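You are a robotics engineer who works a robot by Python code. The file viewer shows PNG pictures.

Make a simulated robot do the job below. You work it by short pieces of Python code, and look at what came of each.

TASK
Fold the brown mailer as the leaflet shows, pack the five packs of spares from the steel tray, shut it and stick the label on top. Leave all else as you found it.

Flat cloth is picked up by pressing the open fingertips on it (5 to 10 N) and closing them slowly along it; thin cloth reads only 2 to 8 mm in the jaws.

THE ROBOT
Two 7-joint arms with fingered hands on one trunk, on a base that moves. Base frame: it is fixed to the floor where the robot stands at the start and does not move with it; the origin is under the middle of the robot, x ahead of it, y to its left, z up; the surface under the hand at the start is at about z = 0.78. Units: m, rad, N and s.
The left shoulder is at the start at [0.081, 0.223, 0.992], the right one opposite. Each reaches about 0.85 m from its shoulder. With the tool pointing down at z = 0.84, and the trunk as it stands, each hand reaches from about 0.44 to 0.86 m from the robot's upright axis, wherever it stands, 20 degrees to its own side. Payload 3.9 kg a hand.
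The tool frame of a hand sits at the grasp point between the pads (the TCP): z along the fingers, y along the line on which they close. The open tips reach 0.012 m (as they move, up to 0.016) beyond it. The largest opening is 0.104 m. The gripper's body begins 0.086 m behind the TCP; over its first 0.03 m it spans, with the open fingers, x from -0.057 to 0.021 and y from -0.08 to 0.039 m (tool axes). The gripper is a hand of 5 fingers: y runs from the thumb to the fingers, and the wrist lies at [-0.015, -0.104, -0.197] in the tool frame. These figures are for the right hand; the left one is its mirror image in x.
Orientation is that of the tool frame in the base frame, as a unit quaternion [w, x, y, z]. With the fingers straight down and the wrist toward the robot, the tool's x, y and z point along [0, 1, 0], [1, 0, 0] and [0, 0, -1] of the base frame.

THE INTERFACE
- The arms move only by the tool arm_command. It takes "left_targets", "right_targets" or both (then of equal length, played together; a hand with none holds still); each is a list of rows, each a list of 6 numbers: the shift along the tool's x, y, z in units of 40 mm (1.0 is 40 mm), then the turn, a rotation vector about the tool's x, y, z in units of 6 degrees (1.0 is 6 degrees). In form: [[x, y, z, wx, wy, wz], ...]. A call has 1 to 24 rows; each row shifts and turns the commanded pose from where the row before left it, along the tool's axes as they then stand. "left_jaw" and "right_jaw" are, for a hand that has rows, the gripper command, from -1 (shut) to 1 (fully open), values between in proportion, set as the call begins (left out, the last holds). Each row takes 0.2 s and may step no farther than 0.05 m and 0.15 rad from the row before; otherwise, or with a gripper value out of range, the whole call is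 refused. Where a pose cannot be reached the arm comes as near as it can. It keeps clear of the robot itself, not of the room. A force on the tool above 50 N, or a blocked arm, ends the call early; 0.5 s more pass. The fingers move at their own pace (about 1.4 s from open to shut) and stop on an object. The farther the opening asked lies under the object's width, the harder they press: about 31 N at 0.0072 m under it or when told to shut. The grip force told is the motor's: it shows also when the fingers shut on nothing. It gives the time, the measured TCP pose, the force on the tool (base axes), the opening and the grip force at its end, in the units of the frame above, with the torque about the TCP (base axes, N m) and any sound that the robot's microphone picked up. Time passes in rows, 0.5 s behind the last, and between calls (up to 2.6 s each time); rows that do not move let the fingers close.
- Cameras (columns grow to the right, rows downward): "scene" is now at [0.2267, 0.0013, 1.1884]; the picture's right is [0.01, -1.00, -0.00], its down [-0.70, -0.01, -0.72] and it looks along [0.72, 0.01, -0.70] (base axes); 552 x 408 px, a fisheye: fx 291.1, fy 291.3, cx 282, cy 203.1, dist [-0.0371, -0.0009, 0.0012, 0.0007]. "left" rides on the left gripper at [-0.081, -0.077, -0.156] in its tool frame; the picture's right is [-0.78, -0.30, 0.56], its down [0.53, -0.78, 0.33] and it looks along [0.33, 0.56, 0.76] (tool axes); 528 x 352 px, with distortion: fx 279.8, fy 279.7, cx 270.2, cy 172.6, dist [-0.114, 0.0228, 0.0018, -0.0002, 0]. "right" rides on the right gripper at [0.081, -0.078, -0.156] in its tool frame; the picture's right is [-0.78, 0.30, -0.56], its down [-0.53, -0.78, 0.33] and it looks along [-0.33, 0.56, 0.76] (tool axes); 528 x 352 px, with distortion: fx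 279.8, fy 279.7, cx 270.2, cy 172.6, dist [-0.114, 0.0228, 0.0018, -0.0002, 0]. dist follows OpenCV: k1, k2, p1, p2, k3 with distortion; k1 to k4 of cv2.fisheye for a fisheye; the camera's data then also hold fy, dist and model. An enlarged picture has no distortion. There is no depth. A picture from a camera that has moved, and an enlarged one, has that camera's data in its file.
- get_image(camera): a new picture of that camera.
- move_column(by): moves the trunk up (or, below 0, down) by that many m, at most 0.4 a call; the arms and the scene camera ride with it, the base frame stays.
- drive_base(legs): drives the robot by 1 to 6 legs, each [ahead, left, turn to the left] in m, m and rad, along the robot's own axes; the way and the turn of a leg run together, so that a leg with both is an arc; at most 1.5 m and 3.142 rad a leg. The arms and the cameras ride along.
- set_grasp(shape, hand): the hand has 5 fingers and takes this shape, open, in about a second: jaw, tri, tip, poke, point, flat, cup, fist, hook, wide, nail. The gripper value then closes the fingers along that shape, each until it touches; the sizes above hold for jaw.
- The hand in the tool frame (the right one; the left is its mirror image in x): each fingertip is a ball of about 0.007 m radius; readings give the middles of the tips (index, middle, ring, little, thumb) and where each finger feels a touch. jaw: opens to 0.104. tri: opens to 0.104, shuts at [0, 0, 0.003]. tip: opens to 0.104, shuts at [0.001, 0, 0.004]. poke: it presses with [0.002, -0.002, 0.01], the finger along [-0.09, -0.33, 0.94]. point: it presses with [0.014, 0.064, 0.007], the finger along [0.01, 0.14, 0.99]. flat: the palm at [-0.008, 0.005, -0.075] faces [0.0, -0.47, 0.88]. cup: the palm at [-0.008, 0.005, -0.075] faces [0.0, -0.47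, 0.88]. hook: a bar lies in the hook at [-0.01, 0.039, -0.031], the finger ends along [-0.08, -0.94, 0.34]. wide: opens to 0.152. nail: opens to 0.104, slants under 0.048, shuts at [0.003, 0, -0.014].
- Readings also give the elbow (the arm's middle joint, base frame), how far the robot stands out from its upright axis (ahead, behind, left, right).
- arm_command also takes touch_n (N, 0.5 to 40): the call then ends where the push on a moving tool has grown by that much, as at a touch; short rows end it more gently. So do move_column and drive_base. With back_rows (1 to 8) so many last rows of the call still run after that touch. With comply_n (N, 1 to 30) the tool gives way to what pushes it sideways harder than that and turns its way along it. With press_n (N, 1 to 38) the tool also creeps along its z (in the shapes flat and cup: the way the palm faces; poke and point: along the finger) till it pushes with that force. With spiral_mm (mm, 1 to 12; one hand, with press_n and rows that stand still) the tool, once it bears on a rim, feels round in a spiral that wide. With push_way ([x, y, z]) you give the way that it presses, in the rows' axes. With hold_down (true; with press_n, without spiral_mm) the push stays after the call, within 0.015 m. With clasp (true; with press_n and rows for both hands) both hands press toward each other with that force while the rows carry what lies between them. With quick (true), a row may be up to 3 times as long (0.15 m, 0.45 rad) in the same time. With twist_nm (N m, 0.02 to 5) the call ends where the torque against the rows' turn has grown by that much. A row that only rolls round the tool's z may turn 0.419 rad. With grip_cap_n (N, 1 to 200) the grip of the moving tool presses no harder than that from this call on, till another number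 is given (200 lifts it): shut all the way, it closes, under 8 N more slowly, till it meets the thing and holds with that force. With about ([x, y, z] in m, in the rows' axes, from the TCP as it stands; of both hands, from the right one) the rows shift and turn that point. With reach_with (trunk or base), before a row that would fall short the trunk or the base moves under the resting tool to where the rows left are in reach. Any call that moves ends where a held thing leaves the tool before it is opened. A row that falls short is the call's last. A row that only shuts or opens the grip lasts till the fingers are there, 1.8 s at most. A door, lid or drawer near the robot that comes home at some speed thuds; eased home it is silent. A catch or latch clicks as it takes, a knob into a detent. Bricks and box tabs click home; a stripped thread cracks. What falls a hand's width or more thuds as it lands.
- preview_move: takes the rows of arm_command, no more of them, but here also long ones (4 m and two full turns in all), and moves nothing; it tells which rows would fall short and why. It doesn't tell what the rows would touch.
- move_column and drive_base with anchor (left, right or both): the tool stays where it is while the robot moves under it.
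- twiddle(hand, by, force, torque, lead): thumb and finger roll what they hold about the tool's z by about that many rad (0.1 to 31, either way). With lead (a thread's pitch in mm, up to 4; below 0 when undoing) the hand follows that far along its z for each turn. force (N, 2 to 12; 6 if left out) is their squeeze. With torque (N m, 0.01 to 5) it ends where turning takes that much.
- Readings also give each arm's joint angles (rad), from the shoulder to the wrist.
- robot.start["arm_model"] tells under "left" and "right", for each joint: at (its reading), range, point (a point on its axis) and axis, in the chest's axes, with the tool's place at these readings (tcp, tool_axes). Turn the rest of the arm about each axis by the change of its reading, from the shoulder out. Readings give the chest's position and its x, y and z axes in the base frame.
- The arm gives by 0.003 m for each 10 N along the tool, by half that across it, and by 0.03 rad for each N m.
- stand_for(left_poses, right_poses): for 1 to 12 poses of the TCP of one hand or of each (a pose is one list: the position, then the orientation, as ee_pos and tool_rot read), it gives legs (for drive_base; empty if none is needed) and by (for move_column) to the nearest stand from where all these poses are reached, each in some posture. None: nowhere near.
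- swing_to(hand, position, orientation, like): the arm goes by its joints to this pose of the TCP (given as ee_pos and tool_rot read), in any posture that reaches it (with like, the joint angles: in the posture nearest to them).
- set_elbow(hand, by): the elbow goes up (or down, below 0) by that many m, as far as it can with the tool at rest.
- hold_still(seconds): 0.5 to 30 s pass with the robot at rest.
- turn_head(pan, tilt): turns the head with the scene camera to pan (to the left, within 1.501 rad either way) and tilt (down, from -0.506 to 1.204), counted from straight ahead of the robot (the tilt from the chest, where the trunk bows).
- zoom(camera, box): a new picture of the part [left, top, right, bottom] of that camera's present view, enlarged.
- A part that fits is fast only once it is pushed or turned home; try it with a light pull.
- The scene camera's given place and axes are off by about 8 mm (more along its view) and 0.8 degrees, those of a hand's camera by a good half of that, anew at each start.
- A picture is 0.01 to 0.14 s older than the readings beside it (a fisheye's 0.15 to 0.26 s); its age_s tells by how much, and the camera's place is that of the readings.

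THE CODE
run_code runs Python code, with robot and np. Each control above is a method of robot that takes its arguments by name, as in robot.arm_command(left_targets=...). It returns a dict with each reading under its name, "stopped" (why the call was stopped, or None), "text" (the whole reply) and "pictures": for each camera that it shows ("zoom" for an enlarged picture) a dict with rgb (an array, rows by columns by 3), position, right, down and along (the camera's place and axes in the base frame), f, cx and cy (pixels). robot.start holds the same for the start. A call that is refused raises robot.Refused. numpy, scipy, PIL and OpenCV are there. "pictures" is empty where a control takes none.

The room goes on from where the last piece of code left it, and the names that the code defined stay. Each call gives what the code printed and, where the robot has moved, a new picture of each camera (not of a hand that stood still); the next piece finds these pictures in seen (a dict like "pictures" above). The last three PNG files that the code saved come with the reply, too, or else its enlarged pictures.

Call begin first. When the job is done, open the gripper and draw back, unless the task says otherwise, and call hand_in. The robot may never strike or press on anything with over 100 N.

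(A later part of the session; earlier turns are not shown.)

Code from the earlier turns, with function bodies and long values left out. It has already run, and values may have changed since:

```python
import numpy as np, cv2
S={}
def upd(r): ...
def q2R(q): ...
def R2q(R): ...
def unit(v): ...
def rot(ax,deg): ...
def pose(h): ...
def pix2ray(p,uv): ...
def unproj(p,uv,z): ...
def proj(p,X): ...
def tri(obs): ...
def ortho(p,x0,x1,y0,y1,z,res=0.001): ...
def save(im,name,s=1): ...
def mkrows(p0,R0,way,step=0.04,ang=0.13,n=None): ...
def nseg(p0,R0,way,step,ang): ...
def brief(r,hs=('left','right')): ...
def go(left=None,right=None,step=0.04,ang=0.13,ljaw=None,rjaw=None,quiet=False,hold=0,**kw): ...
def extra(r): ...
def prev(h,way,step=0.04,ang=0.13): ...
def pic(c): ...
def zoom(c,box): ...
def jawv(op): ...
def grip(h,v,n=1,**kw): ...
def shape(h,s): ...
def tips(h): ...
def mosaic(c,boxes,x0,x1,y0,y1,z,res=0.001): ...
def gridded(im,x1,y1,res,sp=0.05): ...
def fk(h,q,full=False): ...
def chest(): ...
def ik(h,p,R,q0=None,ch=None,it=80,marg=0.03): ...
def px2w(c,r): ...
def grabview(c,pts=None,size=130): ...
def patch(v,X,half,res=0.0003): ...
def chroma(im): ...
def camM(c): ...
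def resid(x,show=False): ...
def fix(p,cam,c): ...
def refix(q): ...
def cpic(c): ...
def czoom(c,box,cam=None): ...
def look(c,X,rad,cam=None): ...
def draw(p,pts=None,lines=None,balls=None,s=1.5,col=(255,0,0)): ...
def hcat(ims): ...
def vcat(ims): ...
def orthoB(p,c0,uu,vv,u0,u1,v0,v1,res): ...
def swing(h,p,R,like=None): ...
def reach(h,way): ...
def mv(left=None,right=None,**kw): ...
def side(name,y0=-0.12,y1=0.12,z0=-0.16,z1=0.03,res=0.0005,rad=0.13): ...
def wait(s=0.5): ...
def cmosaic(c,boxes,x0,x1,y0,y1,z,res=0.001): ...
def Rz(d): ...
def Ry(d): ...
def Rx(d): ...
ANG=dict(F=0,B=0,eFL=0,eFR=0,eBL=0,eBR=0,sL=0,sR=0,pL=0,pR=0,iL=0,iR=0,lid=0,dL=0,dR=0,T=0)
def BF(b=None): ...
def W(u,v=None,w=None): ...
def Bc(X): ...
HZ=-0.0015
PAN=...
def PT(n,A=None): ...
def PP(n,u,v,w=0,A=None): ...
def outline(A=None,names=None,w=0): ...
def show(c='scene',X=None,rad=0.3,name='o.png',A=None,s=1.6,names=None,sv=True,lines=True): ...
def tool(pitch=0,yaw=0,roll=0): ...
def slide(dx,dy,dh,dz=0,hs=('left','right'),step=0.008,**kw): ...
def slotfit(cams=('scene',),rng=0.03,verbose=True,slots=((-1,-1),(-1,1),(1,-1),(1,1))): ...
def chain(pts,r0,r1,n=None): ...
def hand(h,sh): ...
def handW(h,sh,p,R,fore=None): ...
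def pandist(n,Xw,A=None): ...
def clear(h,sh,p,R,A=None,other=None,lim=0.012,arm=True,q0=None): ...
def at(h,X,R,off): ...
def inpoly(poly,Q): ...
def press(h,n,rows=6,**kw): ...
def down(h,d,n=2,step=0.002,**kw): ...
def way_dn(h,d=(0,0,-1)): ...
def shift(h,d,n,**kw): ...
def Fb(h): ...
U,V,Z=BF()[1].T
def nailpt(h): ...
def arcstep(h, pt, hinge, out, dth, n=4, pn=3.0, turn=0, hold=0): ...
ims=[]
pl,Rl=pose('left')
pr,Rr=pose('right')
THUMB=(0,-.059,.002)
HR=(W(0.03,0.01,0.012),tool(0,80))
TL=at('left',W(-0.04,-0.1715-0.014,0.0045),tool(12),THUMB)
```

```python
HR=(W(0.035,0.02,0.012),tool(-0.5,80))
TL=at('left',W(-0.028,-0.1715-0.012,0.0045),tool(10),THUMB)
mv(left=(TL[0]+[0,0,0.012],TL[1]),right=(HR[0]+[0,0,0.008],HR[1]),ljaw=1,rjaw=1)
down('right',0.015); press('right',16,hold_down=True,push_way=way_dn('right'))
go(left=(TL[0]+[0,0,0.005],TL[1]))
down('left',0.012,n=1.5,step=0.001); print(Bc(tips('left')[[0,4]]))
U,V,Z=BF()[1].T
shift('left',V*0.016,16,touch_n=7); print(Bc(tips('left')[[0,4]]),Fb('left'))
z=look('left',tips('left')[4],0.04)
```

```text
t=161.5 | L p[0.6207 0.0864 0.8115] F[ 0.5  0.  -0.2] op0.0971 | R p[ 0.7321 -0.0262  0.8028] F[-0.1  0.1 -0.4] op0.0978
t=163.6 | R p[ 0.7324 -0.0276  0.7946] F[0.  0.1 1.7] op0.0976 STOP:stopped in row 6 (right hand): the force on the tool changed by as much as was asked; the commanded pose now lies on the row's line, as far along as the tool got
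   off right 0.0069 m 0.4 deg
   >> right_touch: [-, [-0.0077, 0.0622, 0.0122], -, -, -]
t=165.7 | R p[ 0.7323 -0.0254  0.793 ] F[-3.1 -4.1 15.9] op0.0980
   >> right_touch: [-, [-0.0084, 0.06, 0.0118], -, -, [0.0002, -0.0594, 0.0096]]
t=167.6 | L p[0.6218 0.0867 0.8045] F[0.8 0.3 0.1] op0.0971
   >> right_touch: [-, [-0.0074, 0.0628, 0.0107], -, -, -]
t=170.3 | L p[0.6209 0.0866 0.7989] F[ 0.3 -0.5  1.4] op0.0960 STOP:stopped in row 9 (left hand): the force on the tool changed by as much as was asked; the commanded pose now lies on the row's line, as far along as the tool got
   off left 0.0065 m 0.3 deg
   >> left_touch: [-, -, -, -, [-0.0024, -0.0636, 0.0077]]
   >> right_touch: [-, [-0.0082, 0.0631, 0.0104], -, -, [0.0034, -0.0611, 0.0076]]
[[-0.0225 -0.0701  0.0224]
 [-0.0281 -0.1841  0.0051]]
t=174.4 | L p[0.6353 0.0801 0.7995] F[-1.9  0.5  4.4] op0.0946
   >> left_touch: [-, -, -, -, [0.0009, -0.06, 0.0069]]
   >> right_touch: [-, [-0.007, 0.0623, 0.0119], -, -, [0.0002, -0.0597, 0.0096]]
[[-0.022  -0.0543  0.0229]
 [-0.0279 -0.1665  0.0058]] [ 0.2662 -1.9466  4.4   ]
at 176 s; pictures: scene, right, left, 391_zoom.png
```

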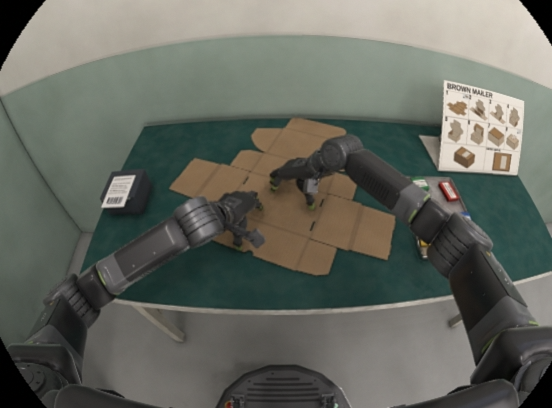

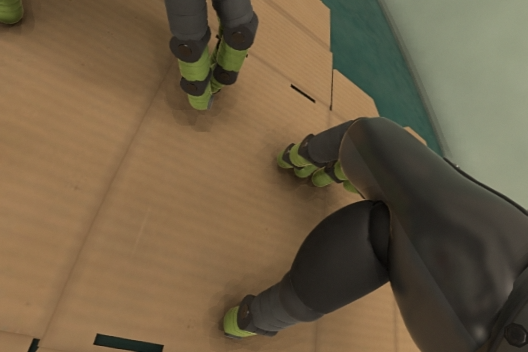

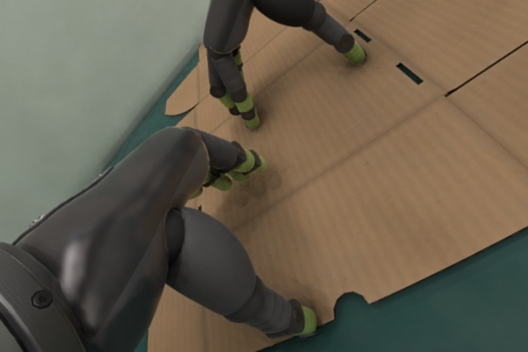

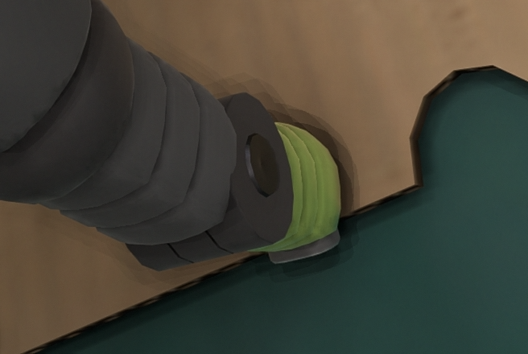

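```python
pr,Rr=pose('right'); go(right=(pr+[0,0,0.02],None),quiet=True)
pl,Rl=pose('left'); go(left=(pl+[0,0,0.01],None),quiet=True)
TL=at('left',W(0.0,-0.09,0.007),tool(4),THUMB)
print(clear('left','jaw104',*TL,other=('jaw104',pr+[0,0,0.02],Rr)))
TL=at('left',W(-0.02,-0.13,0.007),tool(5),THUMB)
mv(right=(pr+[0,-0.12,0.04],None))
mv(left=(TL[0]+[0,0,0.004],TL[1])); down('left',0.01,n=2,step=0.001)
press('left',5,push_way=way_dn('left'))
shift('left',-V*0.02,8,press_n=5,push_way=way_dn('left')); print(Bc(tips('left')[[0,4]]),Fb('left'))
slotfit(('scene','left','right'))
save(np.zeros((4,4,3),np.uint8),'x.png')
```

```text
>> left_touch: [-, -, -, -, [-0.0001, -0.0617, 0.008]]
({'base:f2': 10.2, 'base:f1': 6.2, 'base:thumb': 8.2, 'base:f0': 7.2, 'F:thumb': 0.0, 'table:f1': 9.2, 'table:thumb': 3.0, 'table:f0': 10.2, 'other:bar': 8.9, 'other:cam': -7.6, 'other:f0': -4.7, 'other:palm': -1.6, 'other:f3': -6.1, 'other:f1': -26.2, 'other:f2': -18.9}, array([ 0.9263,  0.3427, -1.0545,  1.5055,  0.5067, -1.1117,  0.6064]))
t=182.3 | R p[ 0.7335 -0.1443  0.8334] F[0.7 0.3 0.2] op0.0980
t=184.1 | L p[0.6664 0.0565 0.8025] F[-0.6  0.   0.7] op0.0975
t=186.6 | L p[0.6688 0.0574 0.7964] F[-0.4  0.2  0.5] op0.0975 STOP:stopped in row 8 (left hand): the force on the tool changed by as much as was asked; the commanded pose now lies on the row's line, as far along as the tool got
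   off left 0.0047 m 0.1 deg
   >> left_touch: [-, -, -, -, [0.0002, -0.0604, 0.008]]
t=188.3 | L p[0.6692 0.0571 0.7959] F[-1.   0.8  5.7] op0.0943
   >> left_touch: [-, -, -, -, [-0.0041, -0.065, 0.0076]]
t=190.8 | L p[0.6505 0.0642 0.7981] F[ 0.8 -0.5  4.6] op0.0927
   >> left_touch: [-, -, -, -, [-0.0053, -0.0592, 0.0092]]
[[-0.0126 -0.0339  0.0168]
 [-0.0179 -0.1428  0.0084]] [0.1553 0.9305 4.6   ]
slotfit n=8  x=0.7270 y=0.0122 hd=-22.35  (d 0.0008 -0.0001 0.19) res 0.0013
at 196 s; pictures: scene, right, left
```

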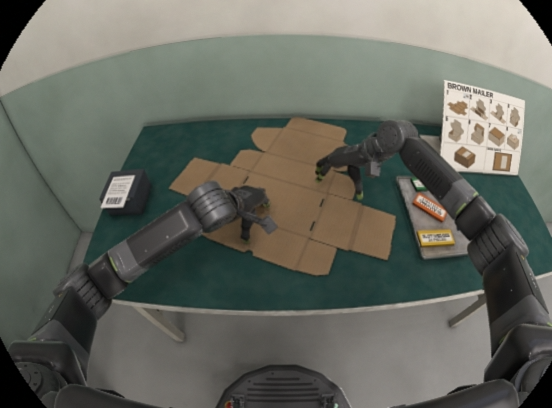

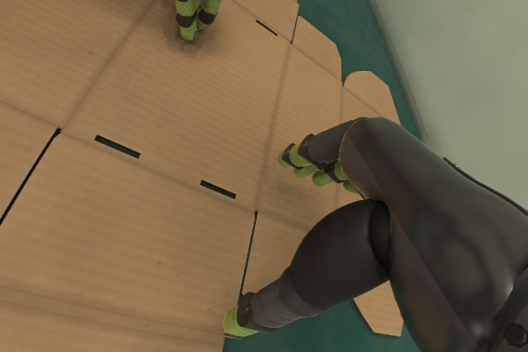

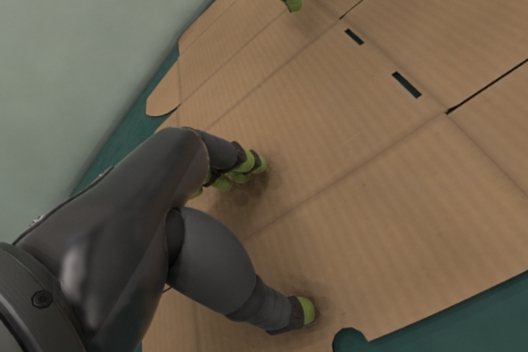

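```python
pl,Rl=pose('left'); go(left=(pl+[-0.03,0.02,0.03],None),quiet=True)
shape('left','nail'); grip('left',jawv(0.046))
U,V,Z=BF()[1].T
NAIL=(.001,-.0262,-.0068)
HR=(W(0.045,0.035,0.012),tool(-0.5,80))
TL=at('left',W(-0.03,-0.1715,-0.0025),tool(4),NAIL)
def about(pR,c,axis,deg,rdeg=None,off=None,h=None):
    p,R=pR; Q=rot(axis,deg); Q2=rot(axis,deg if rdeg is None else rdeg)
    o=np.zeros(3) if off is None else np.array(off,float)*([-1,1,1] if h=='left' else [1,1,1])
    X=p+R@o; X2=c+Q@(X-c); R2=Q2@R
    return (X2-R2@o,R2)
q=None
for th in (0,15,30,45,55):
    T=about(TL,W(0,-.0765,HZ),-U,th,0.7*th,NAIL,'left')
    o,q=clear('left','nail46',*T,A=dict(F=th),other=('jaw104',*HR),q0=q); print(th,o,q)
```

```text
t=200.6 | L p[0.6197 0.0852 0.8251] F[-0.9  0.   0.6] op0.0983
t=202.5 | L p[0.6197 0.0852 0.825 ] F[-0.1 -0.3  0.5] op0.0451
0 {'F:thumb': 0.2, 'F:f0': 2.0, 'table:thumb': 1.4, 'table:f0': 5.0} [ 0.7024  0.636  -1.0185  1.9126  0.4334 -1.1316  0.7027]
15 {'F:thumb': 0.3, 'F:f0': 6.3} [ 0.8411  0.5739 -1.0244  1.8361  0.6464 -1.3324  0.636 ]
30 {'F:thumb': 0.5, 'F:f0': 10.5} [ 0.9665  0.4823 -1.0272  1.6867  0.8146 -1.5062  0.5717]
45 {'F:thumb': 0.6} [ 1.081   0.368  -1.038   1.4657  0.9386 -1.6476  0.4953]
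55 {'F:thumb': 0.8} [ 1.1535  0.2773 -1.0508  1.2732  0.9969 -1.7224  0.4284]
at 203 s; pictures: scene, left
```

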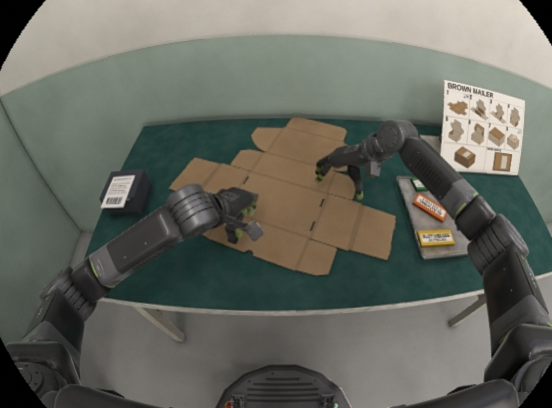

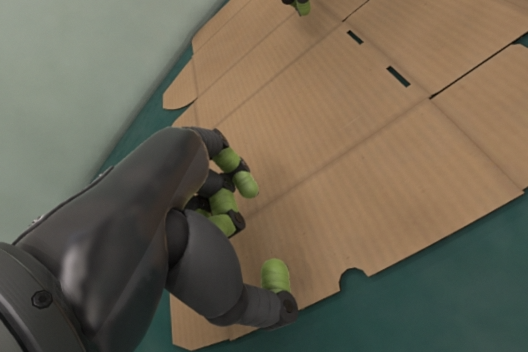

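```python
mv(left=(TL[0]-V*0.009+Z*0.012,TL[1]),right=(HR[0]+[0,0,0.008],HR[1]))
down('right',0.015); press('right',22,hold_down=True,push_way=way_dn('right'))
go(left=(TL[0]-V*0.009+Z*0.004,TL[1]))
down('left',0.01,n=1.5,step=0.001)
shift('left',V*0.012,6,press_n=2,push_way=way_dn('left')); print(Bc(tips('left')[[0,4]]),Fb('left'))
T0=pose('left')
way=[about(T0,W(0,-.0765,HZ),-U,th,0.75*th,NAIL,'left') for th in np.r_[2,np.linspace(5,55,17)]]
rows=[[0]*6]*4+mkrows(*T0,way,n=[1]*len(way))
r=upd(robot.arm_command(left_targets=rows,press_n=9,push_way=way_dn('left',V*np.cos(0.08)-Z*np.sin(0.08)))); brief(r); extra(r)
print(Bc(tips('left')[[0,4]]),Fb('left'))
slotfit(('scene','left','right')); ANG['F']=55
z,_=show(X=W(0,-0.1,0),rad=0.22)
```

```text
t=206.8 | L p[0.5951 0.1003 0.7871] F[-0.3 -0.5  0.1] op0.0455 | R p[ 0.7419 -0.0443  0.8034] F[ 0.4 -0.1 -0.4] op0.0980
t=208.9 | R p[ 0.7427 -0.0424  0.7941] F[ 0.1 -0.9  1. ] op0.0979 STOP:stopped in row 6 (right hand): the force on the tool changed by as much as was asked; the commanded pose now lies on the row's line, as far along as the tool got
   off right 0.0061 m 0.3 deg
   >> right_touch: [-, [-0.0084, 0.0613, 0.012], -, -, -]
t=211.0 | R p[ 0.7438 -0.0399  0.7927] F[-6.1 -5.  22.4] op0.1027
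   >> right_touch: [-, [-0.0074, 0.0606, 0.0118], -, -, [-0.0002, -0.0609, 0.0084]]
t=212.6 | L p[0.5998 0.1016 0.7795] F[ 0.4 -0.4 -0.4] op0.0455
   off left 0.0040 m 0.3 deg
   >> right_touch: [-, [-0.0073, 0.0614, 0.01], -, -, [0.0001, -0.0597, 0.0068]]
t=214.3 | L p[0.6016 0.0997 0.7764] F[ 0.2  0.1 -0.5] op0.0455 STOP:stopped in row 6 (left hand): the force on the tool changed by as much as was asked; the commanded pose now lies on the row's line, as far along as the tool got
   off left 0.0074 m 0.1 deg
   >> right_touch: [-, [-0.0082, 0.0648, 0.011], -, -, [0.003, -0.0641, 0.0071]]
t=216.4 | L p[0.6084 0.0981 0.7762] F[-8.5  4.   4.6] op0.0471
   >> left_touch: [-, -, -, -, [0.0014, -0.0277, -0.0067]]
   >> right_touch: [-, [-0.008, 0.0621, 0.0105], -, -, [0.0015, -0.062, 0.0078]]
[[-0.0327 -0.1139  0.0088]
 [-0.0337 -0.1762  0.0056]] [-0.4681 -9.3825  4.6   ]
t=221.7 | L p[0.6436 0.0834 0.83  ] F[ 0.4 -1.2 -0.3] op0.0454 | R p[ 0.7464 -0.0395  0.792 ] F[-2.1 -1.8 24. ] op0.0947
   >> right_touch: [-, [-0.0077, 0.0613, 0.0114], -, -, [0.0025, -0.0637, 0.0083]]
[[-0.0326 -0.0725  0.0399]
 [-0.0333 -0.12    0.0778]] [ 0.9578  0.8262 -0.3   ]
slotfit n=6  x=0.7263 y=0.0112 hd=-22.55  (d -0.0007 -0.0010 -0.21) res 0.0025
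at 227 s; pictures: scene, right, left, o.png
```

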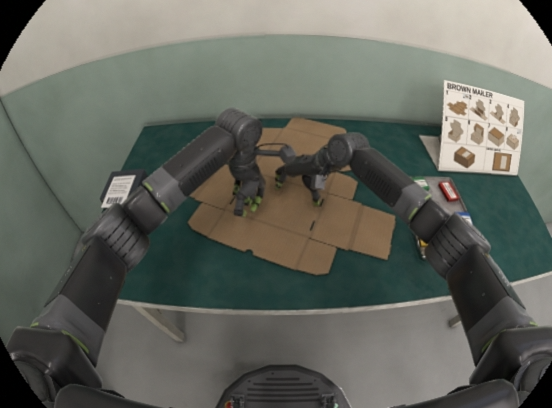

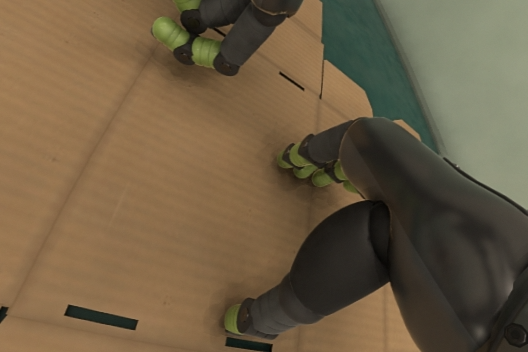

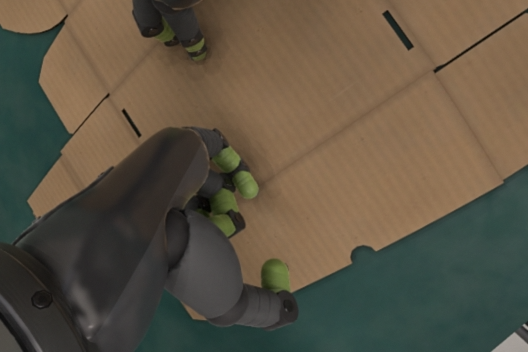

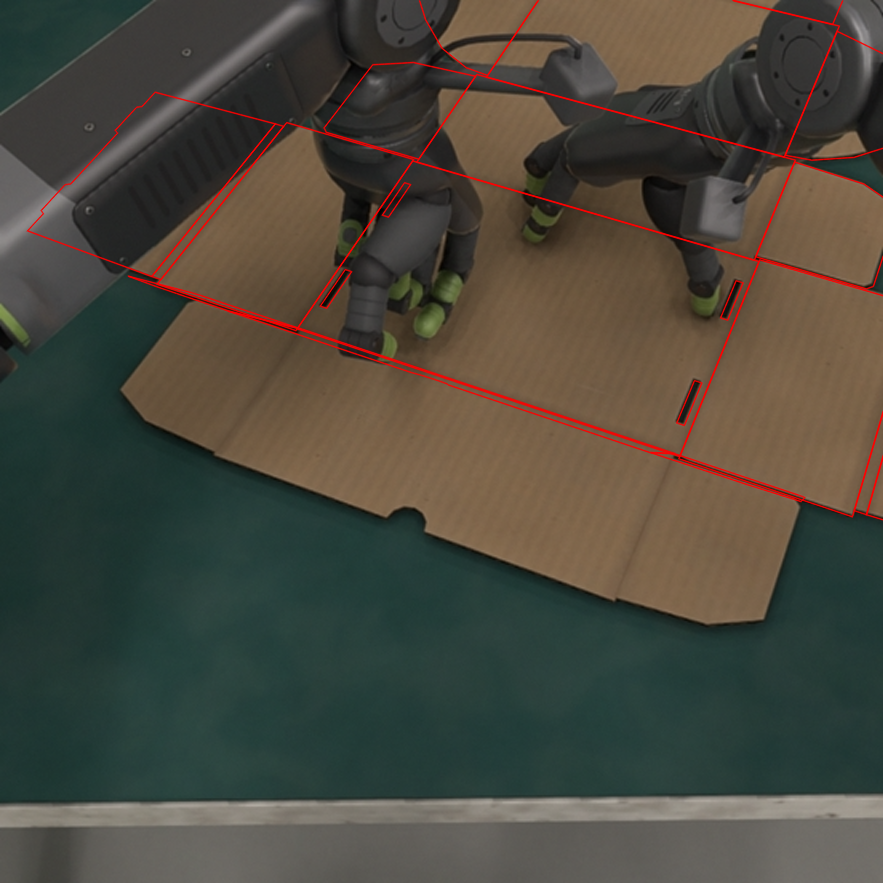

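```python
ANG['F']=0
TL=at('left',W(-0.06,-0.23,0.035),tool(35),NAIL)
pl,Rl=pose('left')
mv(left=[(pl-V*0.03+Z*0.02,None),TL])
z1,a=show('left',X=W(0.02,-0.17,0),rad=0.07,sv=False,s=1.5)
z2,b=show('scene',X=W(0.08,-0.15,0),rad=0.09,sv=False,s=1.2)
save(hcat([a,b]),'o.png')
```

```text
t=232.4 | L p[0.5596 0.1473 0.8263] F[-0.9  0.1  0. ] op0.0454
   >> right_touch: [-, [-0.0083, 0.0618, 0.0109], -, -, [0.0012, -0.0619, 0.0079]]
at 235 s; pictures: scene, left, o.png
```

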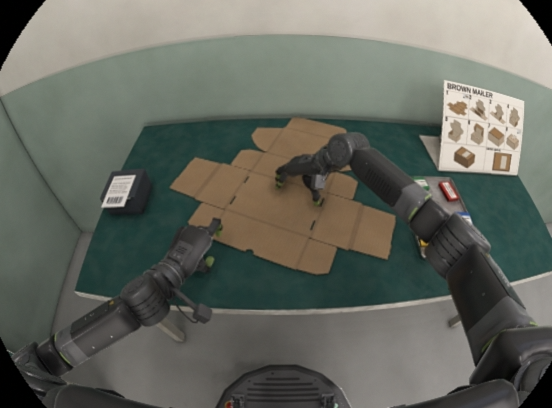

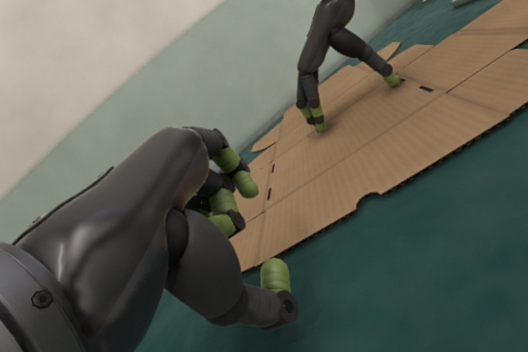

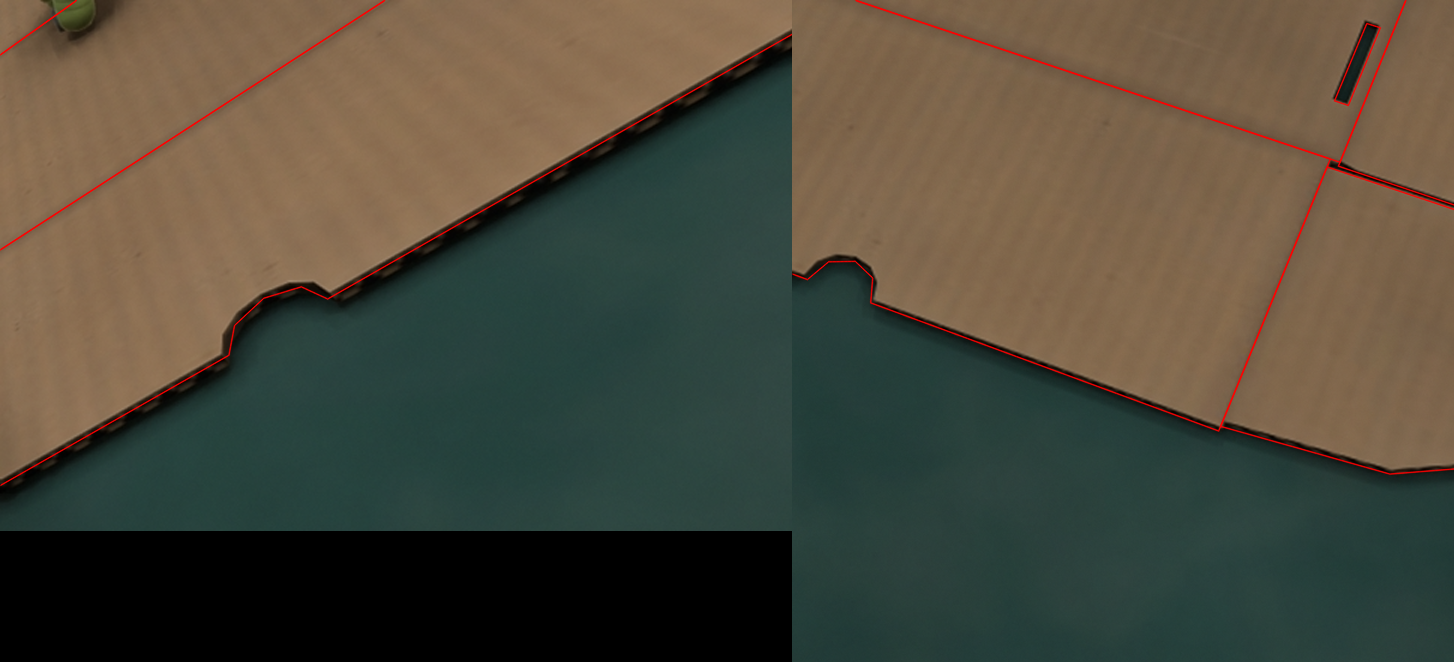

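```python
print('creep last time',Bc(np.array([0.6436,0.0834,0.83]))-Bc(way[-1][0]))
U,V,Z=BF()[1].T
TL=at('left',W(-0.03,-0.1715,-0.0025),tool(4),NAIL)
mv(left=(TL[0]-V*0.009+Z*0.012,TL[1]))
go(left=(TL[0]-V*0.009+Z*0.004,TL[1]),quiet=True)
press('left',2,rows=6,push_way=way_dn('left'))
shift('left',V*0.011,6,press_n=2,push_way=way_dn('left')); print(Bc(tips('left')[[0,4]]),Fb('left'))
ims=[]; th0=0
for k,(ths) in enumerate(([1,2.5,4,6,8,10],[12,14,16,18,20],[23,26,29,32])):
    T0=pose('left')
    way=[about(T0,W(0,-.0765,HZ),-U,th-th0,0.75*(th-th0),NAIL,'left') for th in ths]
    rows=[[0]*6]*(3 if k==0 else 0)+mkrows(*T0,way,n=[1]*len(way)); tm=np.radians((th0+ths[-1])/2)
    r=upd(robot.arm_command(left_targets=rows,press_n=9,push_way=way_dn('left',V*np.cos(tm)-Z*np.sin(tm)))); extra(r); th0=ths[-1]
    F=Fb('left'); t=np.radians(th0)
    print(th0,r['time'],Bc(tips('left')[4]),F,'rad %.1f tan %.1f'%(-F[1]*np.cos(t)+F[2]*np.sin(t),F[1]*np.sin(t)+F[2]*np.cos(t)),'creep',Bc(pose('left')[0])-Bc(way[-1][0]))
    ims.append(hcat([r['pictures']['left']['rgb'],r['pictures']['scene']['rgb']]))
    if np.linalg.norm(F)<3: break
save(vcat(ims),'o.png')
```

```text
creep last time [ 0.0002  0.0088 -0.0058]
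t=238.7 | L p[0.596  0.0984 0.7859] F[ 0.8 -0.3  0. ] op0.0454
   >> right_touch: [-, [-0.0079, 0.0619, 0.0112], -, -, [0.0039, -0.0643, 0.0066]]
   >> right_touch: [-, [-0.0081, 0.0625, 0.012], -, -, [0.0026, -0.0633, 0.0077]]
t=242.2 | L p[0.5959 0.0975 0.7752] F[-0.3  1.   1. ] op0.0455
   >> left_touch: [[-0.0044, 0.0275, -0.0064], -, -, -, -]
   >> right_touch: [-, [-0.0084, 0.062, 0.0109], -, -, [0.0026, -0.0636, 0.0076]]
t=244.0 | L p[0.6049 0.0922 0.7758] F[-3.9  2.   3.6] op0.0465
   >> left_touch: [-, -, -, -, [0.0016, -0.0254, -0.0068]]
   >> right_touch: [-, [-0.0082, 0.0622, 0.0115], -, -, [0.0035, -0.0642, 0.0081]]
[[-0.0268 -0.113   0.009 ]
 [-0.0276 -0.1753  0.0056]] [-0.3511 -4.3688  3.6   ]
   >> left_touch: [-, -, -, -, [0.0007, -0.0278, -0.006]]
   >> right_touch: [-, [-0.0081, 0.0623, 0.0112], -, -, [0.0043, -0.0643, 0.0077]]
10 246.7 [-0.0293 -0.1738  0.0188] [-0.1694 -6.8921 -0.6   ] rad 6.7 tan -1.8 creep [-0.0036  0.0001 -0.0026]
Traceback (most recent call last):
  File "code38", line 17, in <module>
    ims.append(hcat([r['pictures']['left']['rgb'],r['pictures']['scene']['rgb']]))
                     ~~~~~~~~~~~~~^^^^^^^^
KeyError: 'left'
at 247 s; pictures: scene, left
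```

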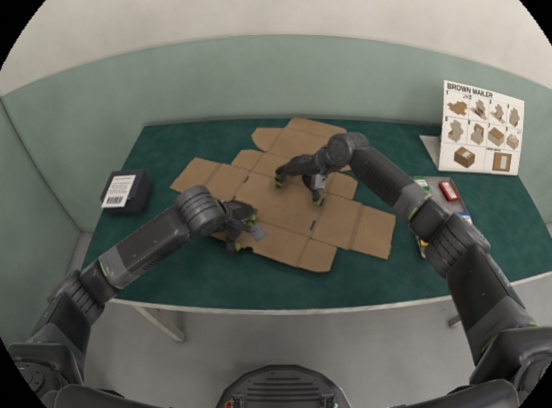

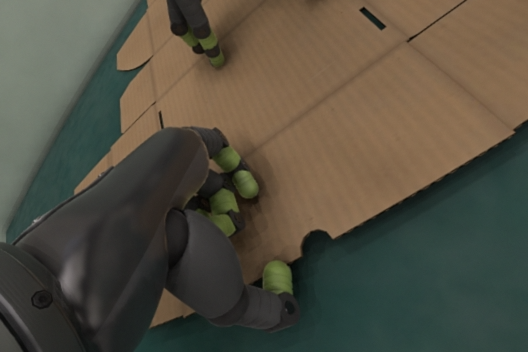

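```python
def nail_arc(h,hinge,axis,out,dths,pn=9,fr=0.75):
    T0=pose(h); X=T0[0]+T0[1]@(np.array(NAIL)*([-1,1,1] if h=='left' else [1,1,1])); d=X-hinge; th0=np.degrees(np.arctan2(d[2],d@out))
    way=[about(T0,hinge,axis,t,fr*t,NAIL,h) for t in dths]
    rows=mkrows(*T0,way,n=[1]*len(way)); tm=np.radians(th0+dths[-1]*(1-fr)/2)
    r=upd(robot.arm_command(**{h+'_targets':rows},press_n=pn,push_way=way_dn(h,-out*np.cos(tm)-Z*np.sin(tm))))
    F=np.array(S[h+'_contact_force']); t=np.radians(th0+dths[-1])
    print('th %.1f t=%.1f rad %.1f tan %.1f'%(th0+dths[-1],r['time'],(F@out)*np.cos(t)+F[2]*np.sin(t),-(F@out)*np.sin(t)+F[2]*np.cos(t)),'creep',pose(h)[0]-way[-1][0],S.get(h+'_touch') if h+'_touch' in r else None)
    return np.linalg.norm(F)
ims=[]
for k in range(4):
    f=nail_arc('left',W(0,-.0765,HZ),-U,-V,[2,4,6,8,10])
    ims.append(pic('left')['rgb'])
    if f<3: break
save(hcat(ims),'o.png')
```

```text
th 18.1 t=250.6 rad 10.1 tan -3.2 creep [-0.003  -0.0009 -0.0002] [None, None, None, None, [0.003, -0.0258, -0.0077]]
th 27.5 t=253.0 rad -0.6 tan 0.4 creep [ 0.0036 -0.0021  0.0015] None
at 254 s; pictures: scene, left, o.png
```

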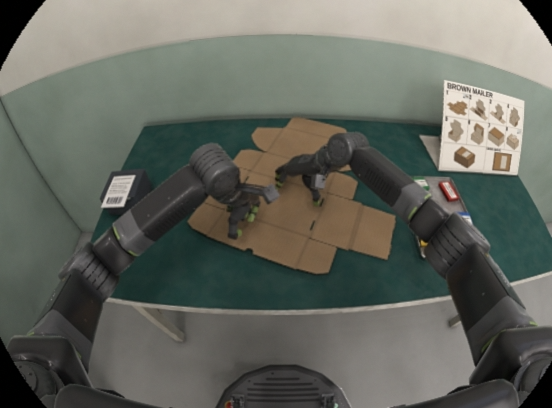

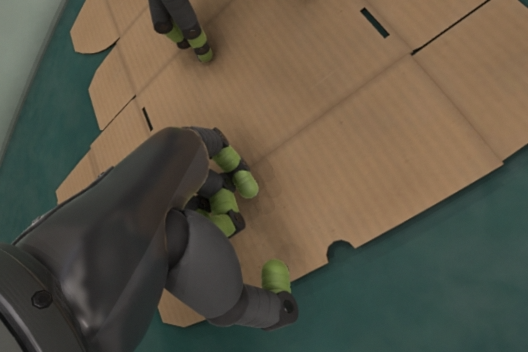

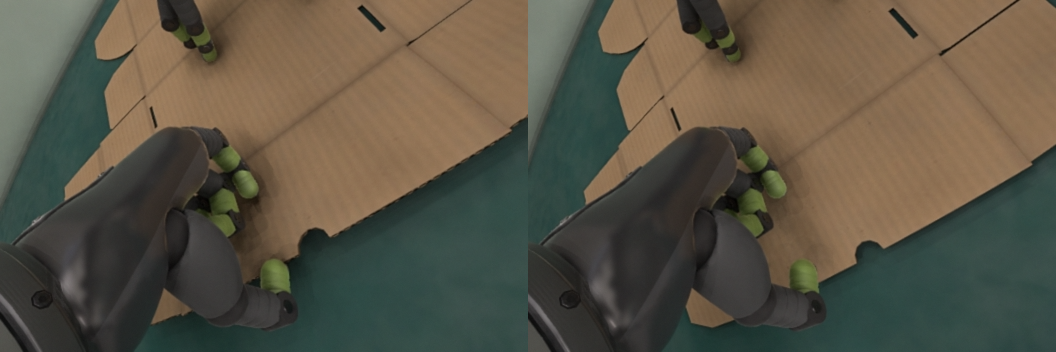

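```python
TL=at('left',W(-0.06,-0.23,0.035),tool(35),NAIL)
pl,Rl=pose('left')
mv(left=[(pl-V*0.03+Z*0.02,None),TL])
slotfit(('scene','left','right'))
z1,a=show('left',X=W(0.02,-0.17,0),rad=0.07,sv=False,s=1.5)
z2,b=show('scene',X=W(0.08,-0.15,0),rad=0.09,sv=False,s=1.2)
save(hcat([a,b]),'o.png')
```

```text
t=258.6 | L p[0.56   0.1472 0.8269] F[ 0.6 -0.3  0.5] op0.0465
   >> right_touch: [-, [-0.0078, 0.0618, 0.0111], -, -, [0.0034, -0.0633, 0.0077]]
slotfit n=11  x=0.7280 y=0.0120 hd=-22.48  (d 0.0017 0.0009 0.07) res 0.0018
at 266 s; pictures: scene, left, o.png
```

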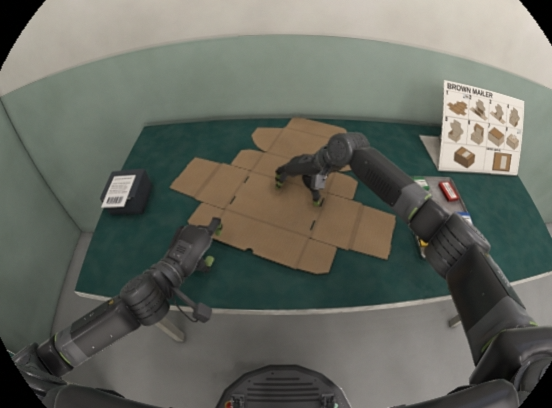

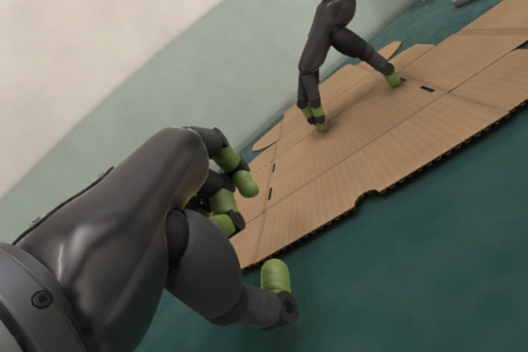

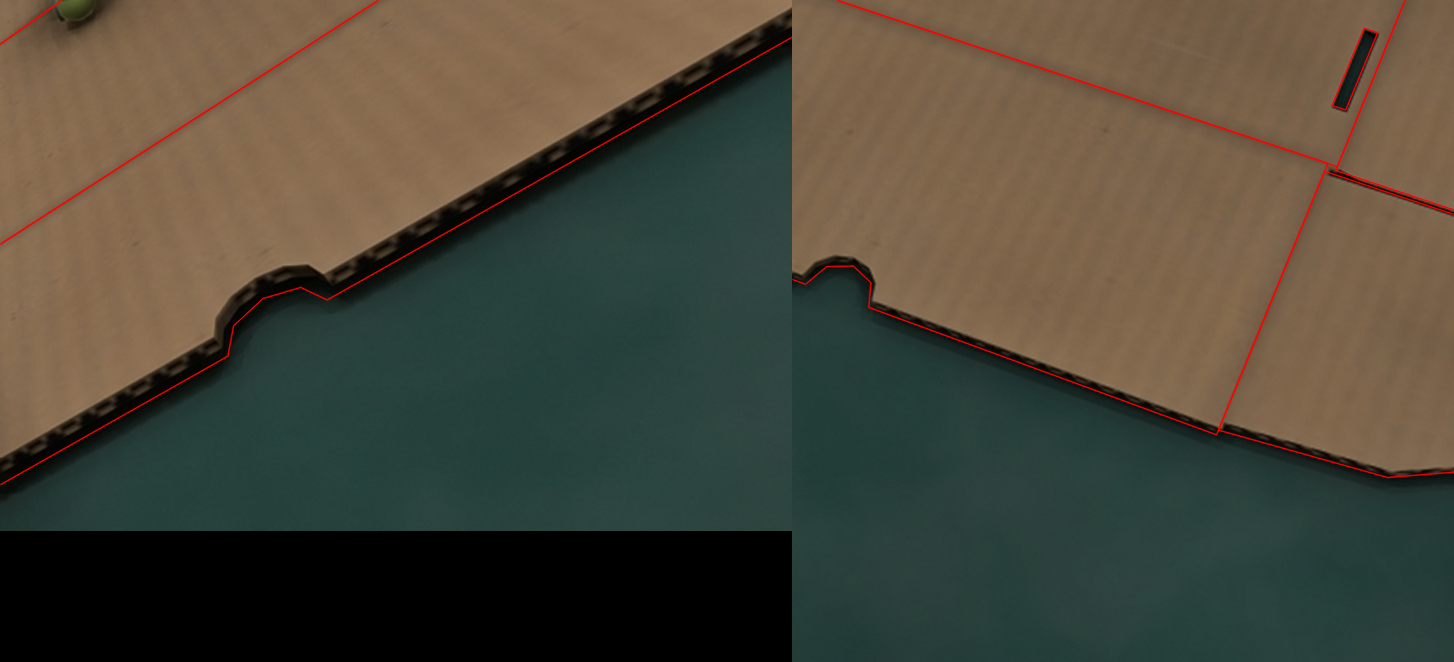

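```python
U,V,Z=BF()[1].T
TL=at('left',W(-0.028,-0.1715,-0.0025),tool(4),NAIL)
mv(left=(TL[0]-V*0.012+Z*0.014,TL[1]))
go(left=(TL[0]-V*0.010+Z*0.004,TL[1]),quiet=True)
go(left=(TL[0]-V*0.010+Z*0.0042,TL[1]))
print(Bc(tips('left')[[0,4]]))
shift('left',V*0.014,10,touch_n=5); print(Bc(tips('left')[[0,4]]),Fb('left'))
z=look('left',tips('left')[4],0.04)
T0=pose('left')
way=[about(T0,W(0,-.0765,HZ),-U,th,0.8*th,NAIL,'left') for th in [1,3,6,9,12,15,18,21,24,27,30,33]]
rows=[[0]*6]*5+mkrows(*T0,way,n=[1]*len(way))
r=upd(robot.arm_command(left_targets=rows,press_n=14,push_way=way_dn('left',V*np.cos(0.06)-Z*np.sin(0.06)))); brief(r); extra(r)
print(Bc(tips('left')[[0,4]]),Fb('left'))
```

```text
t=269.6 | L p[0.5944 0.0964 0.7894] F[-0.4  0.5  0. ] op0.0465
   >> right_touch: [-, [-0.008, 0.0622, 0.0121], -, -, [0.0047, -0.0641, 0.0087]]
   >> right_touch: [-, [-0.0077, 0.0614, 0.0111], -, -, [0.0049, -0.0637, 0.0079]]
t=271.7 | L p[0.5941 0.0992 0.7807] F[0.2 0.3 0.6] op0.0465
   >> right_touch: [-, [-0.0082, 0.0624, 0.0114], -, -, [0.0047, -0.0636, 0.0086]]
[[-0.0282 -0.1278  0.0142]
 [-0.0281 -0.1889  0.0104]]
t=274.8 | L p[0.6053 0.0951 0.7804] F[-3.9  2.2  0.2] op0.0463 STOP:stopped in row 10 (left hand): the force on the tool changed by as much as was asked; the commanded pose now lies on the row's line, as far along as the tool got
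   >> left_touch: [-, -, -, -, [0.0011, -0.0257, -0.0071]]
   >> right_touch: [-, [-0.0079, 0.0624, 0.0106], -, -, [0.0043, -0.0651, 0.008]]
[[-0.0287 -0.1159  0.0138]
 [-0.0288 -0.1759  0.0097]] [-0.5413 -4.4449  0.2   ]
t=280.1 | L p[0.6157 0.0898 0.8224] F[-9.1  4.9  4.8] op0.0452 | R p[ 0.7459 -0.0402  0.7935] F[ 3.3 -1.3 23.3] op0.0929
   >> left_touch: [-, -, -, -, [0.0023, -0.0255, -0.0069]]
   >> right_touch: [-, [-0.0085, 0.0617, 0.0116], -, -, [0.0051, -0.0645, 0.0074]]
[[-0.0276 -0.1     0.0409]
 [-0.0282 -0.1559  0.0649]] [ -1.0475 -10.2822   4.8   ]
at 280 s; pictures: scene, left, 477_zoom.png
```

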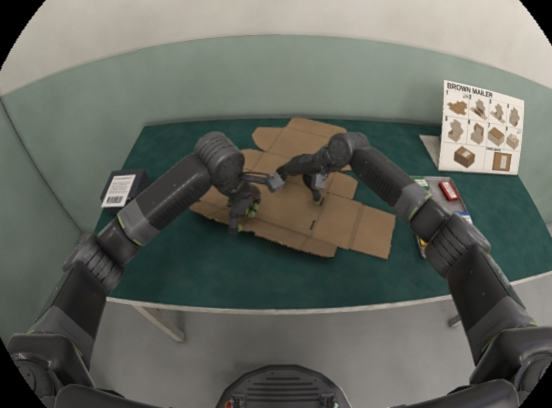

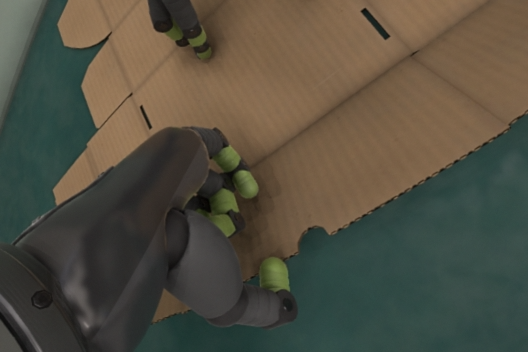

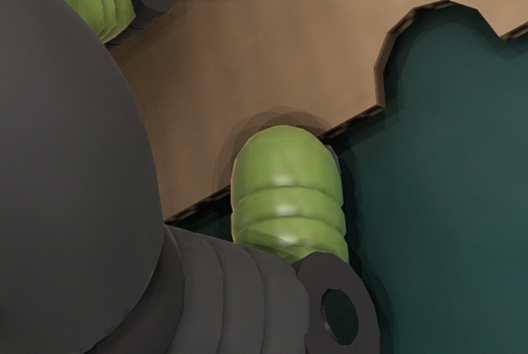

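```python
f=nail_arc('left',W(0,-.0765,HZ),-U,-V,[3,6,9,12,15,18,21,24],pn=12,fr=0.5)
print(Bc(tips('left')[[0,4]]),Fb('left'))
# ease back along the arc and outward
T0=pose('left')
way=[about(T0,W(0,-.0765,HZ),-U,-t,-0.5*t,NAIL,'left') for t in (8,16)]
way.append((way[-1][0]-V*0.02+Z*0.02,way[-1][1]))
go(left=way,step=0.008)
TL=at('left',W(-0.08,-0.24,0.07),tool(25),NAIL)
mv(left=[(pose('left')[0]-V*0.04+Z*0.01,None),TL])
ANG['F']=38
z1,a=show('left',X=W(0.05,-0.14,0.03),rad=0.13,sv=False,s=1.5)
z2,b=show('scene',X=W(0.03,-0.1,0),rad=0.2,sv=False,s=1.4)
save(hcat([a,b]),'o.png')
```

```text
th 60.1 t=284.6 rad 10.0 tan -3.1 creep [ 0.0029 -0.0007  0.    ] [None, None, None, None, [0.0025, -0.0251, -0.0056]]
[[-0.0282 -0.0713  0.0568]
 [-0.0282 -0.1221  0.0926]] [-1.2644 -7.6662  7.1   ]
t=287.0 | L p[0.6105 0.0928 0.8497] F[ 0.  -0.2  0.4] op0.0464
   off left 0.0045 m 0.2 deg
   >> right_touch: [-, [-0.0078, 0.0619, 0.0121], -, -, [0.0051, -0.0642, 0.0082]]
t=290.2 | L p[0.5593 0.1685 0.8589] F[ 0.4  0.2 -0.1] op0.0468
   >> right_touch: [-, [-0.0074, 0.0627, 0.012], -, -, [0.0045, -0.0629, 0.008]]
at 293 s; pictures: scene, left, o.png
```

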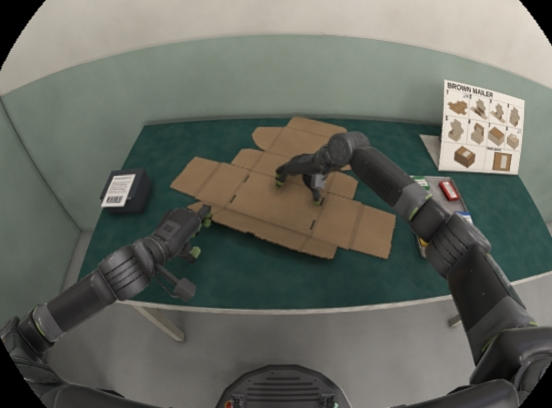

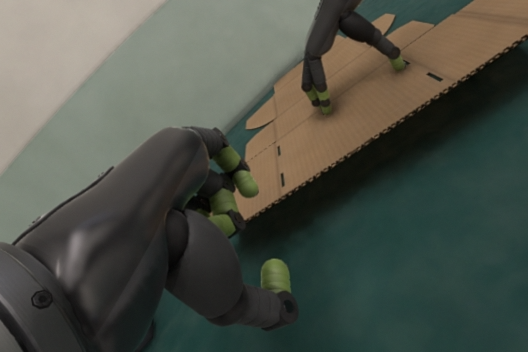

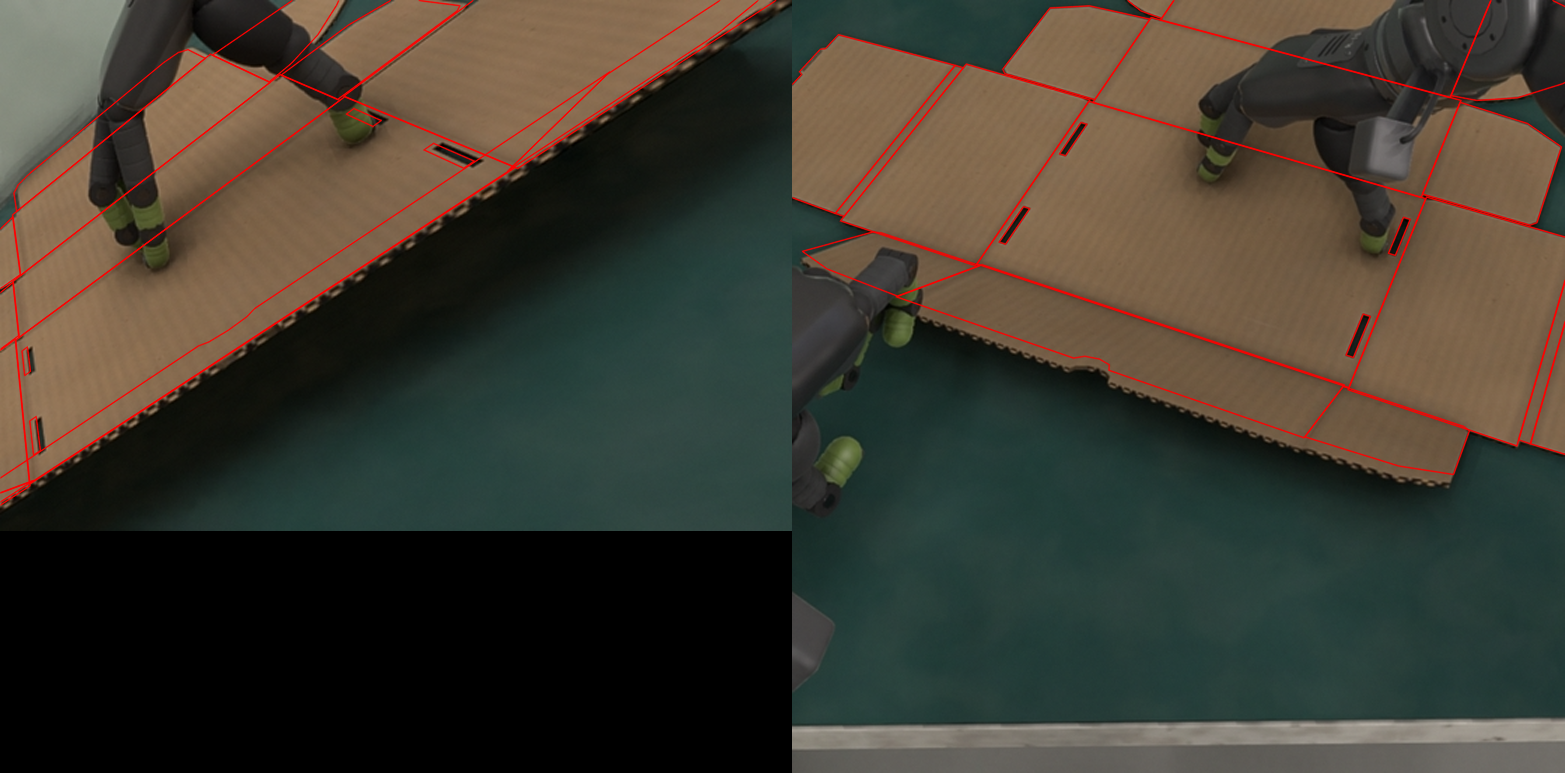

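```python
lib9=r'''
from scipy.ndimage import map_coordinates
def kids(n): return [k for k in PAN if PAN[k][0]==n]
def edgescore(zs,names,A):
    tot=[]
    for z in zs:
        if 'g' not in z:
            f=np.log(cv2.GaussianBlur(z['rgb'].astype(np.float32),(0,0),1.0)[...,0]+12); z['g']=(cv2.Sobel(f,-1,1,0)/8,cv2.Sobel(f,-1,0,1)/8)
        H,Wd=z['rgb'].shape[:2]
        for w in (0,-0.003):
            for L in outline(A,names,w)[:len(names)]:
                for a,b in zip(L[:-2],L[1:-1]):
                    k=int(np.linalg.norm(b-a)/0.003)
                    if k<2: continue
                    u=proj(z,np.linspace(a,b,k)); t=u[-1]-u[0]
                    if not np.isfinite(u).all(): continue
                    t=t/(np.linalg.norm(t)+1e-9); g=np.abs(map_coordinates(z['g'][0],u.T[::-1],order=1)*t[1]-map_coordinates(z['g'][1],u.T[::-1],order=1)*t[0])
                    tot.append(np.minimum(g,0.12).sum())
    return sum(tot)
def gauge(n,zs,lo,hi,names=None,step=0.5):
    aa=np.arange(lo,hi+1e-6,step); sc=np.array([edgescore(zs,names or [n],{n:a}) for a in aa]); i=sc.argmax()
    ANG[n]=float(aa[i]); far=np.abs(aa-aa[i])>4
    print('gauge',n,aa[i],'score %.2f next %.2f at %.1f'%(sc[i],sc[far].max() if far.any() else 0,aa[far][sc[far].argmax()] if far.any() else 0)); return aa[i]
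def over(zs,s=1.4,name='o.png',names=None):
    save(hcat([draw(z,lines=outline(None,names),s=s*(1.0 if z['c']=='scene' else 1.1)) for z in zs]),name)
def tipang(h,hinge,out,i=0,rad=0.0085):
    d=tips(h)[i]-hinge; a=d@out; r=np.hypot(a,d[2]); return np.degrees(np.arctan2(d[2],a)+np.arcsin(rad/r))%360,r
def checkpath(h,sh,way,As=None,other=None,lim=0.008,skip=()):
    q=None
    for i,T in enumerate(way):
        o,q=clear(h,sh,*T,A=None if As is None else As[i],other=other,q0=q,lim=lim)
        print(i,(As[i] if As else ''),{k:v for k,v in o.items() if k not in skip},np.round(q,2))
POINT=(.0125,.059,.003); POKE=(.0015,-.001,.003)
'''
open('lib9.py','w').write(lib9); exec(lib9)
gauge('F',[z1,z2],15,50,['F','eFL','eFR'])
def fway(ths,u=-0.03,r=0.08):
    return [at('left',PP('F',u,-.0765-r,-0.0095,dict(F=t)),tool(np.interp(t,[25,120],[48,30]),0),POINT) for t in ths]
ths=[25,31,50,70,90,105,120]
checkpath('left','point',fway(ths),[dict(F=max(t,31)) for t in ths],other=('jaw104',*pose('right')))
```

```text
gauge F 33.5 score 68.52 next 31.31 at 29.0
0 {'F': 31} {'F:f0': 7.8, 'table:flange': 2.5, 'table:f1': 0.5, 'table:thumb': -2.4, 'table:thumbbase': -4.4, 'table:f2': 4.3} [-0.18  0.44 -0.38  1.93 -0.78 -0.1   1.09]
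1 {'F': 31} {'F:f0': -0.5, 'table:thumbbase': 5.3, 'table:thumb': 7.3} [-0.14  0.51 -0.44  1.97 -0.73 -0.19  1.1 ]
2 {'F': 50} {'F:f0': -0.5} [ 0.03  0.67 -0.62  2.05 -0.57 -0.42  1.1 ]
3 {'F': 70} {'F:f0': -0.5} [ 0.23  0.73 -0.76  2.08 -0.36 -0.57  1.04]
4 {'F': 90} {'F:f0': -0.5} [ 0.4   0.73 -0.85  2.05 -0.18 -0.68  0.97]
5 {'F': 105} {'F:f0': -0.5} [ 0.51  0.7  -0.9   2.   -0.07 -0.73  0.92]
6 {'F': 120} {'F:f0': -0.5} [ 0.59  0.67 -0.94  1.93  0.03 -0.76  0.88]
at 293 s; pictures: none, as the robot has not moved
```

```python
def fway(ths,u=-0.03,r=0.08):
    return [at('left',PP('F',u,-.0765-r,-0.0095,dict(F=t)),tool(np.interp(t,[30,120],[40,28]),0),POINT) for t in ths]
T=fway([31])[0]
print(clear('left','point',T[0]-V*0.03,T[1],other=('jaw104',*pose('right'))))
mv(left=(T[0]-V*0.045+Z*0.05,T[1])); shape('left','point'); wait(1.2)
mv(left=[(T[0]-V*0.035,T[1])]); print(S['left_fingertips'][0])
mv(left=fway(np.arange(31,109,3.5)),step=0.01,hold=3)
print(tipang('left',W(0,-.0765,HZ),-V),Fb('left'))
ANG['F']=108
zs=[look('scene',W(0.03,-0.06,0.04),0.2),look('right',W(-0.02,-0.06,0.05),0.12)]
gauge('F',zs,90,120,['F','eFL','eFR']); over(zs,name='o1.png')
mv(left=fway([95,82,72])+[(fway([72])[0][0]-V*0.03,None)],step=0.01)
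zs=[look('scene',W(0.03,-0.06,0.04),0.2),look('right',W(-0.02,-0.06,0.05),0.12)]
gauge('F',zs,60,100,['F','eFL','eFR']); over(zs)
```

```text
({}, array([-0.1432,  0.7011, -0.5343,  2.119 , -0.5591, -0.3932,  1.0633]))
t=295.8 | L p[0.5224 0.1435 0.8287] F[ 0.1  0.3 -0.2] op0.0468
   >> right_touch: [-, [-0.0074, 0.0619, 0.0106], -, -, [0.0045, -0.0636, 0.0081]]
t=297.8 | L p[0.522  0.1434 0.8287] F[ 0.   0.  -0.3] op0.0003
   >> right_touch: [-, [-0.008, 0.0616, 0.0112], -, -, [0.0053, -0.0637, 0.0079]]
t=300.8 | L p[0.529  0.1393 0.7819] F[ 0.3  0.1 -0.1] op0.0003
   >> right_touch: [-, [-0.0072, 0.0624, 0.0118], -, -, [0.0042, -0.063, 0.0076]]
[-0.0138, 0.0631, -0.0005]
t=308.4 | L p[0.6406 0.0941 0.8344] F[-1.2  0.7  0.1] op0.0000
   >> left_touch: [[-0.0103, 0.0707, 0.0034], -, -, -, -]
   >> right_touch: [-, [-0.0081, 0.0619, 0.0111], -, -, [0.0032, -0.064, 0.0076]]
(np.float64(108.45198877036442), np.float64(0.08898738573676754)) [-0.1879 -1.3765  0.1   ]
gauge F 109.0 score 30.31 next 17.21 at 97.5
t=314.8 | L p[0.57   0.1236 0.8232] F[-0.4  0.8 -0.6] op0.0961
   >> right_touch: [-, [-0.0076, 0.0619, 0.0116], -, -, [0.0041, -0.0637, 0.0082]]
gauge F 81.0 score 38.03 next 29.18 at 60.0
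at 317 s; pictures: scene, left, o1.png, o.png
```

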